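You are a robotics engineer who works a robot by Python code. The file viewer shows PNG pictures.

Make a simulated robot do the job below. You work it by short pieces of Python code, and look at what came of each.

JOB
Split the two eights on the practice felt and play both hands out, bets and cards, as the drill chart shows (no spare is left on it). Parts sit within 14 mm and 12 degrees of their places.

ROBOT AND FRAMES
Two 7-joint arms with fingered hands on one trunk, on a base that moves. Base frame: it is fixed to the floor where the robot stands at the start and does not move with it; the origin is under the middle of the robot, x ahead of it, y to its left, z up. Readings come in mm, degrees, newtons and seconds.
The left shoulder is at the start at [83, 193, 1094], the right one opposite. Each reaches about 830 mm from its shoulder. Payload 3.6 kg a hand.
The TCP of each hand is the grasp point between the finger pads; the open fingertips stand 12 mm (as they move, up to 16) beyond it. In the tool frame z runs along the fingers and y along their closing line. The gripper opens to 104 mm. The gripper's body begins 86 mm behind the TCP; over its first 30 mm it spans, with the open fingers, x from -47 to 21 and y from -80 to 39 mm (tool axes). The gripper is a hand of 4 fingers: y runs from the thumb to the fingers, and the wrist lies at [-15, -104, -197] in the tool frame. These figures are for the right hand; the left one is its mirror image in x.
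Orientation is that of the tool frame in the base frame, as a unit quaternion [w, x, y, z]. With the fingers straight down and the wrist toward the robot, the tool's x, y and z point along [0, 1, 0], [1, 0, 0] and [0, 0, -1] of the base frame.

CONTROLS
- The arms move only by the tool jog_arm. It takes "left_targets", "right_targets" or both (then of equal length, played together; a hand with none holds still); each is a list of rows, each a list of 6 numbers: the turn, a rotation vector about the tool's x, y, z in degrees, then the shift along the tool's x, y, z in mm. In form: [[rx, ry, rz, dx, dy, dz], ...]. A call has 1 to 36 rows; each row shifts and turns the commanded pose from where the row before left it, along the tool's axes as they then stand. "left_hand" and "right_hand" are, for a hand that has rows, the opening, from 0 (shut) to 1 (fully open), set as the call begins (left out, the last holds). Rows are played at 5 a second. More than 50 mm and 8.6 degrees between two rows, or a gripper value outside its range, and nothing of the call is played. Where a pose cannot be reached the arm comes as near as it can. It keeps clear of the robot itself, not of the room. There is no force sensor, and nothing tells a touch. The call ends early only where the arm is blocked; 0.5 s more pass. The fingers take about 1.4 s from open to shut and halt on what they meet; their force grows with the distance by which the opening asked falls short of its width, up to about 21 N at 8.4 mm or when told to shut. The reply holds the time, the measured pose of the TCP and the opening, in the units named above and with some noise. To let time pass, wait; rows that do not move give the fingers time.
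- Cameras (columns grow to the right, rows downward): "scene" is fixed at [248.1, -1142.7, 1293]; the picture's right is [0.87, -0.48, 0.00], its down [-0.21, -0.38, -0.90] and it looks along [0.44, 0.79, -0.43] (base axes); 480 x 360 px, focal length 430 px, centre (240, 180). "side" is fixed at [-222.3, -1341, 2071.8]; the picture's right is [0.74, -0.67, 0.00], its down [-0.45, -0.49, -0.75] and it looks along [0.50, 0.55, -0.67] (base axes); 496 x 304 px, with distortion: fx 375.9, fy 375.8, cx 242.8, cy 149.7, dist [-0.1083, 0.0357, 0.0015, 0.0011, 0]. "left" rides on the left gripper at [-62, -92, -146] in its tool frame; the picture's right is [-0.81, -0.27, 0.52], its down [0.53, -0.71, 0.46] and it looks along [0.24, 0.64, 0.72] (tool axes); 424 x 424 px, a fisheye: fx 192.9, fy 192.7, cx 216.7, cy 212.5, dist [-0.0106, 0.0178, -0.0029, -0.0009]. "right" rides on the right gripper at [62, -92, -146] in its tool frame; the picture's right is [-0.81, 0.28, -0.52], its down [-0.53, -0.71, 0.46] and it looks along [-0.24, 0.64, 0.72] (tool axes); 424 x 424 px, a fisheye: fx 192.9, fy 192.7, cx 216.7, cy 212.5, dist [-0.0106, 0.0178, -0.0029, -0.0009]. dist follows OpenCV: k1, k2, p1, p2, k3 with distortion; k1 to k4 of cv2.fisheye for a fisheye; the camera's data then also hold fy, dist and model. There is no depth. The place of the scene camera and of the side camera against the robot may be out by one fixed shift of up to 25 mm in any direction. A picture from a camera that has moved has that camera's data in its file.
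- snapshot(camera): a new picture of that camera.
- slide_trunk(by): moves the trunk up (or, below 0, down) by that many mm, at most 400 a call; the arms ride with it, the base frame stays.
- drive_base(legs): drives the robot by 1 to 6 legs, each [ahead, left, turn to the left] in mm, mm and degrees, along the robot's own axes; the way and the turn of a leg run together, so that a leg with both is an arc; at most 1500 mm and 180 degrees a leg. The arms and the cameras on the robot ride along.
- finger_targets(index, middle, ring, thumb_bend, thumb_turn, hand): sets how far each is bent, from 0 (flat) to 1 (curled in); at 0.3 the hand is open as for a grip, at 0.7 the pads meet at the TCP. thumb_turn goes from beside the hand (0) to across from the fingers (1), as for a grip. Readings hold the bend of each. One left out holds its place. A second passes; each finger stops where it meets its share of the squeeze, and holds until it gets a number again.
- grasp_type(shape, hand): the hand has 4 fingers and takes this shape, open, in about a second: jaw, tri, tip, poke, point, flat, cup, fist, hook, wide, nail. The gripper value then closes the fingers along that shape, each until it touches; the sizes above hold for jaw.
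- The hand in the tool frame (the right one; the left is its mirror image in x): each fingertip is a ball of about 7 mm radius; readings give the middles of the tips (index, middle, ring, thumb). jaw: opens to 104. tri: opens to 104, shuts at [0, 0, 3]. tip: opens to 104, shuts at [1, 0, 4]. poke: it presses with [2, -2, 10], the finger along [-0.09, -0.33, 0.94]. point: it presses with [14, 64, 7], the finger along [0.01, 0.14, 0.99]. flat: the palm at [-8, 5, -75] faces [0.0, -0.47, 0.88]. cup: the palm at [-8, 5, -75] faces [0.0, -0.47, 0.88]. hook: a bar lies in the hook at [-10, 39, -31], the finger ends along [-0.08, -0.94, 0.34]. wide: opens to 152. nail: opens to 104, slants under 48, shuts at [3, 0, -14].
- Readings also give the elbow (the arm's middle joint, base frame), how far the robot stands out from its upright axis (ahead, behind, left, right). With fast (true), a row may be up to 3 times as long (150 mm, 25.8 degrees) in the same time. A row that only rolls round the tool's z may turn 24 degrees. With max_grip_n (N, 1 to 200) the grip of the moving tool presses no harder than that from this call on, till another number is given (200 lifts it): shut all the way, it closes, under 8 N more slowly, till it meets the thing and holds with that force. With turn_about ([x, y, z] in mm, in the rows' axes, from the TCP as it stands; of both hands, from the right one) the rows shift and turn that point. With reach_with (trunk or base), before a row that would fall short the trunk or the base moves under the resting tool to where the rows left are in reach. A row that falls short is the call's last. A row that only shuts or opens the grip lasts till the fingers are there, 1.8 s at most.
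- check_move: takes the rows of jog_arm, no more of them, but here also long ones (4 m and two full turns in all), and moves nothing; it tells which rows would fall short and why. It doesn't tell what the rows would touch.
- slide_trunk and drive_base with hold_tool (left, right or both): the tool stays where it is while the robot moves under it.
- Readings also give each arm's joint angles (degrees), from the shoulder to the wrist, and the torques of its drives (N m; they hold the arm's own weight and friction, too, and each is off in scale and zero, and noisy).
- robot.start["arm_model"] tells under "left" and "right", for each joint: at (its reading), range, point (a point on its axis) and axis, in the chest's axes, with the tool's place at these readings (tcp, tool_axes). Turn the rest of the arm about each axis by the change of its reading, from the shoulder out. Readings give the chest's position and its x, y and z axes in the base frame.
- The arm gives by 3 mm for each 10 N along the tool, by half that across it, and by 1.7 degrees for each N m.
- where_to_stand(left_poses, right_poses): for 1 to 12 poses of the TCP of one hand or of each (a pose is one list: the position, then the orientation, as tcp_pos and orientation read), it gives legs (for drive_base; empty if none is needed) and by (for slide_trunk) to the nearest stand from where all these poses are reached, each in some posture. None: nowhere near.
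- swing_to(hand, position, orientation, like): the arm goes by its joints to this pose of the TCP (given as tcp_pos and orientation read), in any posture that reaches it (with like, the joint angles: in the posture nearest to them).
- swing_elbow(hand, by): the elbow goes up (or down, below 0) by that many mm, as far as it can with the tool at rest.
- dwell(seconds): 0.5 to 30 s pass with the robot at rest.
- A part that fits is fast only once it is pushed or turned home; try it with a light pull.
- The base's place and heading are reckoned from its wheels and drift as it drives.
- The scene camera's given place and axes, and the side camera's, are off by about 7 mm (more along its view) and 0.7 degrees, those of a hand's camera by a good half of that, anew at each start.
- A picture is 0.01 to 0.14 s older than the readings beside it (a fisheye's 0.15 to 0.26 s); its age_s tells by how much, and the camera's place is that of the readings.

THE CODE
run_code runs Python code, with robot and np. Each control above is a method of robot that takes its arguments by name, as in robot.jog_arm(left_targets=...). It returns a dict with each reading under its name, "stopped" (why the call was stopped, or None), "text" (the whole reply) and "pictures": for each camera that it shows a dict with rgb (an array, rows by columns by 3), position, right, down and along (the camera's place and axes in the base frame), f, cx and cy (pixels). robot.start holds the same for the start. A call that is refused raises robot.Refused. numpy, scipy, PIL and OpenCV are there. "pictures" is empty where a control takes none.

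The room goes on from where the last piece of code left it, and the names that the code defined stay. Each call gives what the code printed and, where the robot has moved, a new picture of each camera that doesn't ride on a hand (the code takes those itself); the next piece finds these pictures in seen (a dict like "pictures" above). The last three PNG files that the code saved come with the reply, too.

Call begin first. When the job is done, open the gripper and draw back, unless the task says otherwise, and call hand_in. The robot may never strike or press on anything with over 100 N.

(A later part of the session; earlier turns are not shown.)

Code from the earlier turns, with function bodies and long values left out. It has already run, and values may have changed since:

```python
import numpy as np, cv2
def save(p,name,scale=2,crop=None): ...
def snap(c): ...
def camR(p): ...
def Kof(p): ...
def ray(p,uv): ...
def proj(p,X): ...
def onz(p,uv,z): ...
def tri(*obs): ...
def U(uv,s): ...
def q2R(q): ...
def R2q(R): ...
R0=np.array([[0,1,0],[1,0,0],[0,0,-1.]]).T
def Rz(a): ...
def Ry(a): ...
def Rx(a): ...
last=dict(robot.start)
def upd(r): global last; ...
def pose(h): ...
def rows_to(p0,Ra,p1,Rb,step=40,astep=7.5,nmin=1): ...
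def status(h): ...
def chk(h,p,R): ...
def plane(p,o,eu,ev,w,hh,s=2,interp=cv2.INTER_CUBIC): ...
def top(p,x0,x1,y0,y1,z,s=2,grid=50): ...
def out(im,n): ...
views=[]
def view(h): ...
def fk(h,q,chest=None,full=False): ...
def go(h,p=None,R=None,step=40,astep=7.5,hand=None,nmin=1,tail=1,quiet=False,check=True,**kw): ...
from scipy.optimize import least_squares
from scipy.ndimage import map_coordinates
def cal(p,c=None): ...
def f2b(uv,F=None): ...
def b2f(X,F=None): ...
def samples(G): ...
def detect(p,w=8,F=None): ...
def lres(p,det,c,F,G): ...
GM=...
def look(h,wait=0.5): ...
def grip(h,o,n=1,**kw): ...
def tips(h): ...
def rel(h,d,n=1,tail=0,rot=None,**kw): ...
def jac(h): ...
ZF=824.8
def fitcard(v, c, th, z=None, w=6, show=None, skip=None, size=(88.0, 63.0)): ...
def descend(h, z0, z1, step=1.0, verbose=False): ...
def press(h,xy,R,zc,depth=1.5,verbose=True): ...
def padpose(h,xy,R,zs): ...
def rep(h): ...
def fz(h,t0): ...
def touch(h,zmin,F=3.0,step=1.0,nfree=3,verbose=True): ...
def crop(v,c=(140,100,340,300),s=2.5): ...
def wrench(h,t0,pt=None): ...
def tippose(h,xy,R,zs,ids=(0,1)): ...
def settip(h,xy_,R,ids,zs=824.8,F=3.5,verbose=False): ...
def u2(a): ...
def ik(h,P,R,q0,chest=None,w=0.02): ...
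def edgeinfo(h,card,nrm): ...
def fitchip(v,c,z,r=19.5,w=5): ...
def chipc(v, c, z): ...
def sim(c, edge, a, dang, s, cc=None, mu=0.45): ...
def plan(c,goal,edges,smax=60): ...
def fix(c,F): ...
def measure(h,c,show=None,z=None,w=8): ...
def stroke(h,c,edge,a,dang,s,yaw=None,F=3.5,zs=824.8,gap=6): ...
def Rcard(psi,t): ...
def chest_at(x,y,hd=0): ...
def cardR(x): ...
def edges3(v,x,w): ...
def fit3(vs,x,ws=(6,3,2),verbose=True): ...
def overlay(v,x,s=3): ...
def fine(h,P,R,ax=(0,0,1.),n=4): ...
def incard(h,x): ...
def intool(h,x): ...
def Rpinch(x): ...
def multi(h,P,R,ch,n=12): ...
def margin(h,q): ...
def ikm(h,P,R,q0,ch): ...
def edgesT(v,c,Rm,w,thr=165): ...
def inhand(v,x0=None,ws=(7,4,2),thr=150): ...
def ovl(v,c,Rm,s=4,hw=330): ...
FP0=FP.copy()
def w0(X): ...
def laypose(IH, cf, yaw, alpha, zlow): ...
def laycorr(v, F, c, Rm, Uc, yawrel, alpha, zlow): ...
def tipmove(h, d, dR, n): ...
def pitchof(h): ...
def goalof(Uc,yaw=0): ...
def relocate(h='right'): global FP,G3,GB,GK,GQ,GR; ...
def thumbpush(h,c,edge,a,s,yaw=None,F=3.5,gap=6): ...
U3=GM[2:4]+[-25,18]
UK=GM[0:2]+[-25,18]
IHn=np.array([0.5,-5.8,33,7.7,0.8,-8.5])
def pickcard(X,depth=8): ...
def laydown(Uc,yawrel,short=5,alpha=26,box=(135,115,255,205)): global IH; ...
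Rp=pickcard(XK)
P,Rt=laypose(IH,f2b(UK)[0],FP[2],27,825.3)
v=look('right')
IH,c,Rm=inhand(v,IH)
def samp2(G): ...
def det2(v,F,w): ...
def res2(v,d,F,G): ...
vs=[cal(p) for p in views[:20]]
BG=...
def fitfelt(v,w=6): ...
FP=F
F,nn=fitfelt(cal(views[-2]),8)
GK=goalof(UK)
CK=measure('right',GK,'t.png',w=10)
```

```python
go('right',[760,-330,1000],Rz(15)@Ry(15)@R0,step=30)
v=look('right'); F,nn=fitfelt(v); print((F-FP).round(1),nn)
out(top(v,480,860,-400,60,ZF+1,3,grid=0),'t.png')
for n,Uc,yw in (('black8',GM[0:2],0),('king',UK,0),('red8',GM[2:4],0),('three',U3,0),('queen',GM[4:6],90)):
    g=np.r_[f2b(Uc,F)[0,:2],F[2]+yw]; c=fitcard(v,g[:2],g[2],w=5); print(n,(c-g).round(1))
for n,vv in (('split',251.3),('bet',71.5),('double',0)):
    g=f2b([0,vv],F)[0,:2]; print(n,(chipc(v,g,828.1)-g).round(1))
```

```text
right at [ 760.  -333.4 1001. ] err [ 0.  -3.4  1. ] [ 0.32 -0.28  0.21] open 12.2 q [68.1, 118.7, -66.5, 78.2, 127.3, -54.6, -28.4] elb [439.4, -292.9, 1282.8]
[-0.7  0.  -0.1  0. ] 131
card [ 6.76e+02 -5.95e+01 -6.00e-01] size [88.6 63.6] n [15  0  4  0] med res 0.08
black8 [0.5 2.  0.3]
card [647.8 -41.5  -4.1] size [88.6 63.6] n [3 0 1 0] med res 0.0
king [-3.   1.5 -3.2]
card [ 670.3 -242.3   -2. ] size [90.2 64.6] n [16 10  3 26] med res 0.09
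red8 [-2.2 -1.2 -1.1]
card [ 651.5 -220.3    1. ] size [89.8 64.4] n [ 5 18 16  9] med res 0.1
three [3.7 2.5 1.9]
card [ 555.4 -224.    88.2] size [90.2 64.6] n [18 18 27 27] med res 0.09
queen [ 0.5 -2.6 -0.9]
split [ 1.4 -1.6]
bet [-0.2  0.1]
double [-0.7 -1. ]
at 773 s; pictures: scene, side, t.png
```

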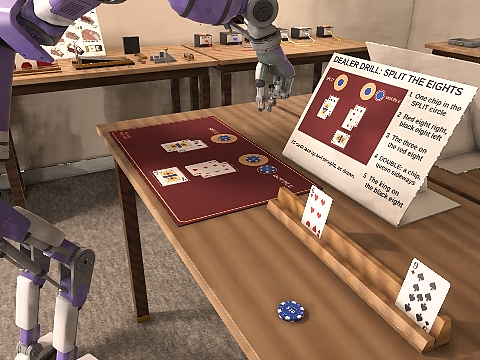

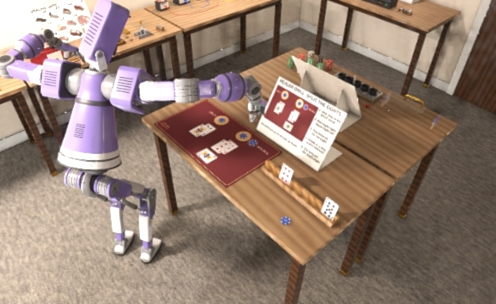

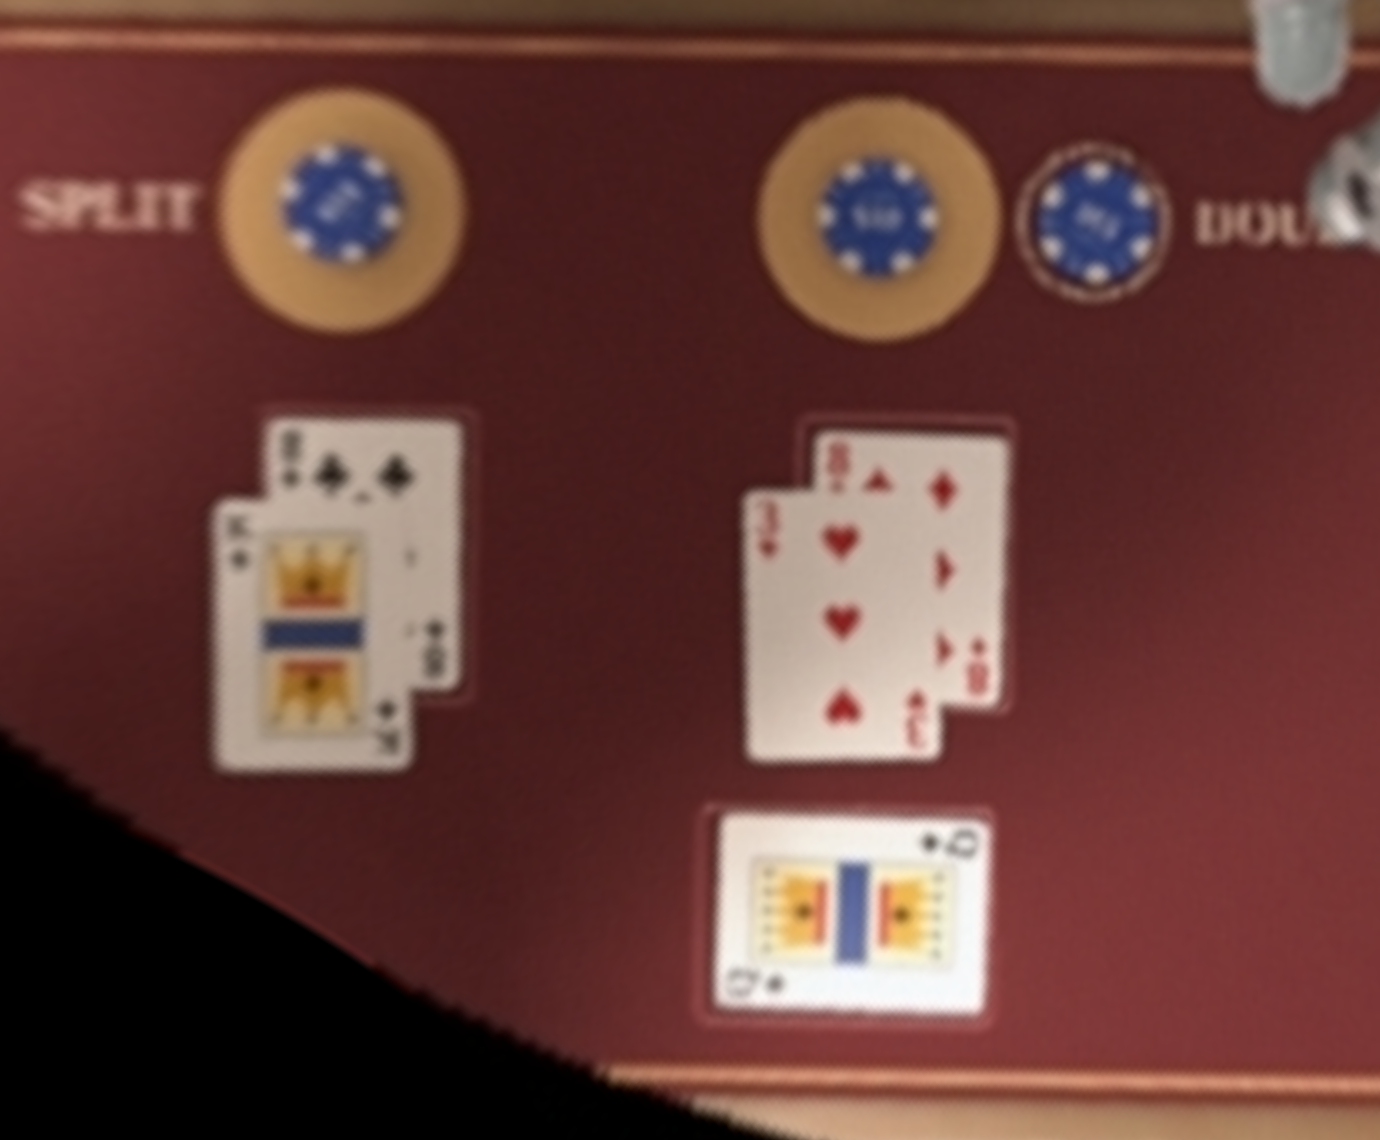

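```python
go('right',[680,-300,1080],Rz(20)@R0)
upd(robot.grasp_type(shape='jaw',hand='right')); grip('right',1.0,max_grip_n=200)
upd(robot.grasp_type(shape='jaw',hand='left')); grip('left',1.0)
upd(robot.drive_base(legs=[[0,0,-30],[-150,-60,0]])); upd(robot.dwell(seconds=2)); status('right'); status('left')
save(snap('scene'),'s.png',3)
```

```text
right at [ 680.1 -297.1 1079.5] err [ 0.1  2.9 -0.5] [ 0.07  0.09 -0.21] open 12.2 q [86.2, 141.6, -72.2, 102.9, 132.7, -50.0, -33.8] elb [306.1, -291.0, 1305.8]
right t 782.9 tcp [ 262.6 -544.6 1080.2] z [-0.001  0.004 -1.   ] y [ 0.986 -0.168 -0.002] open 96.8 q [86.2, 141.6, -72.2, 102.9, 132.7, -50.0, -33.8] elb [-64.7, -353.4, 1303.7]
left t 782.9 tcp [ 457.   495.4 1037.8] z [-0.006 -0.001 -1.   ] y [ 0.832 -0.555 -0.005] open 100.9 q [83.9, 99.3, -51.0, 103.5, 115.6, -62.9, -32.8] elb [91.4, 561.6, 1210.3]
at 783 s; pictures: scene, side, s.png
```

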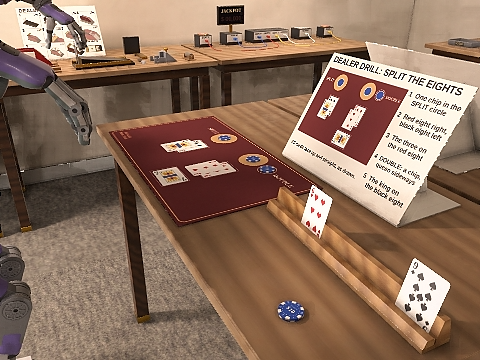

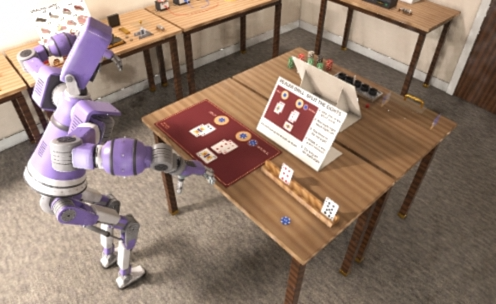

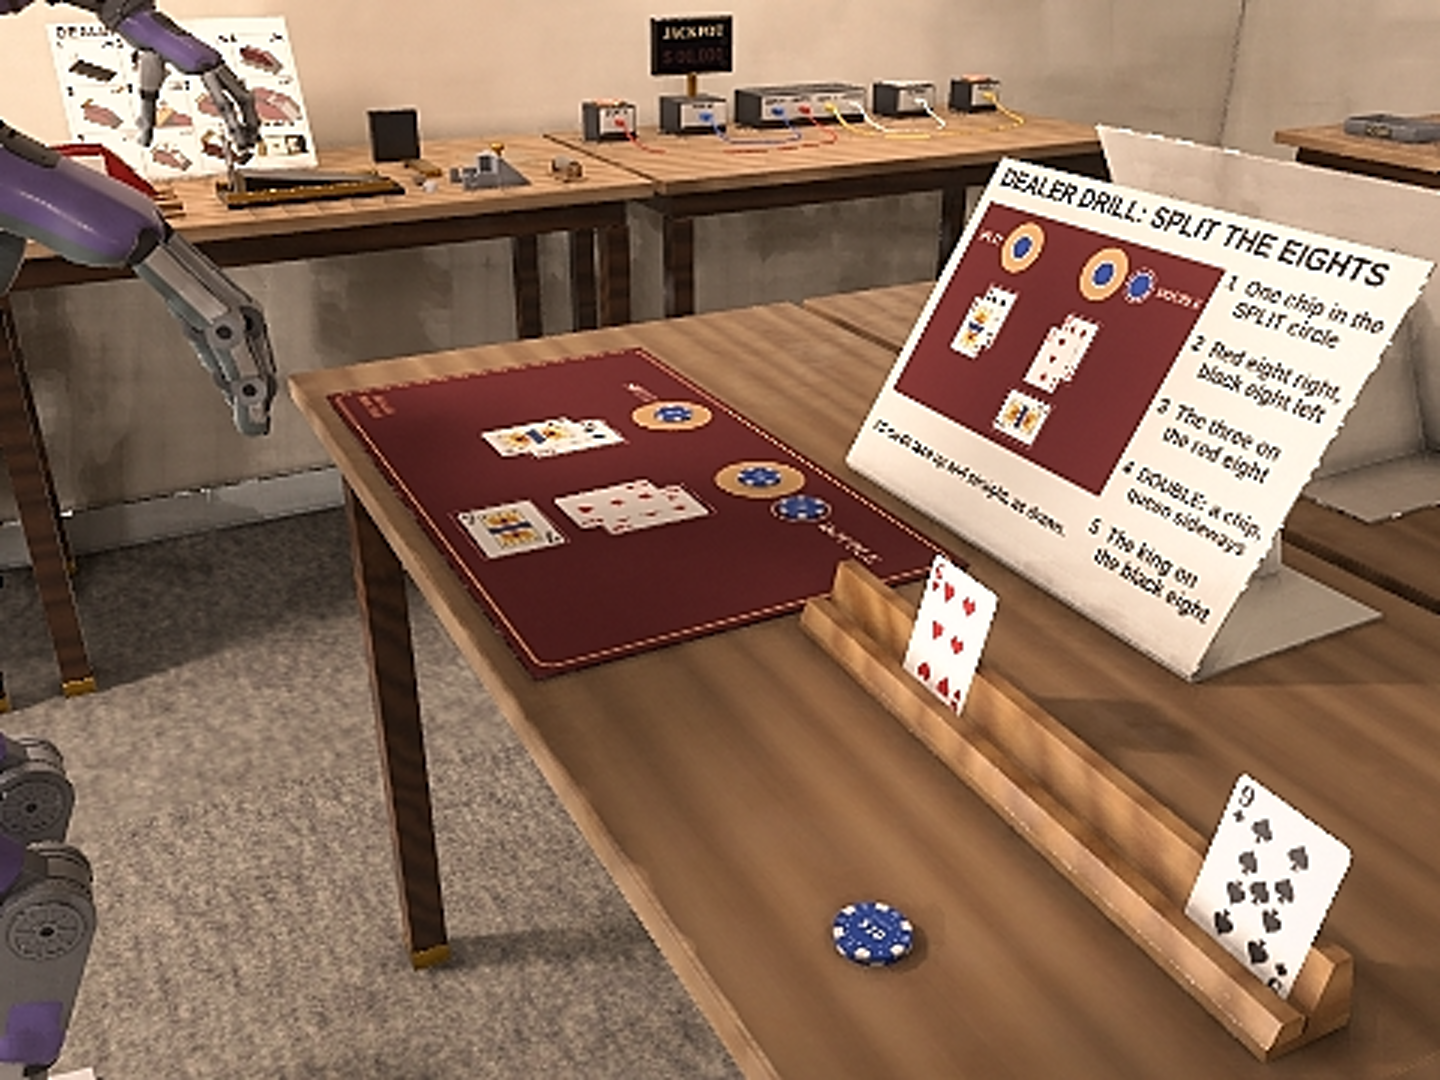

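Request:
hand_in()

```text
Handed in.
```

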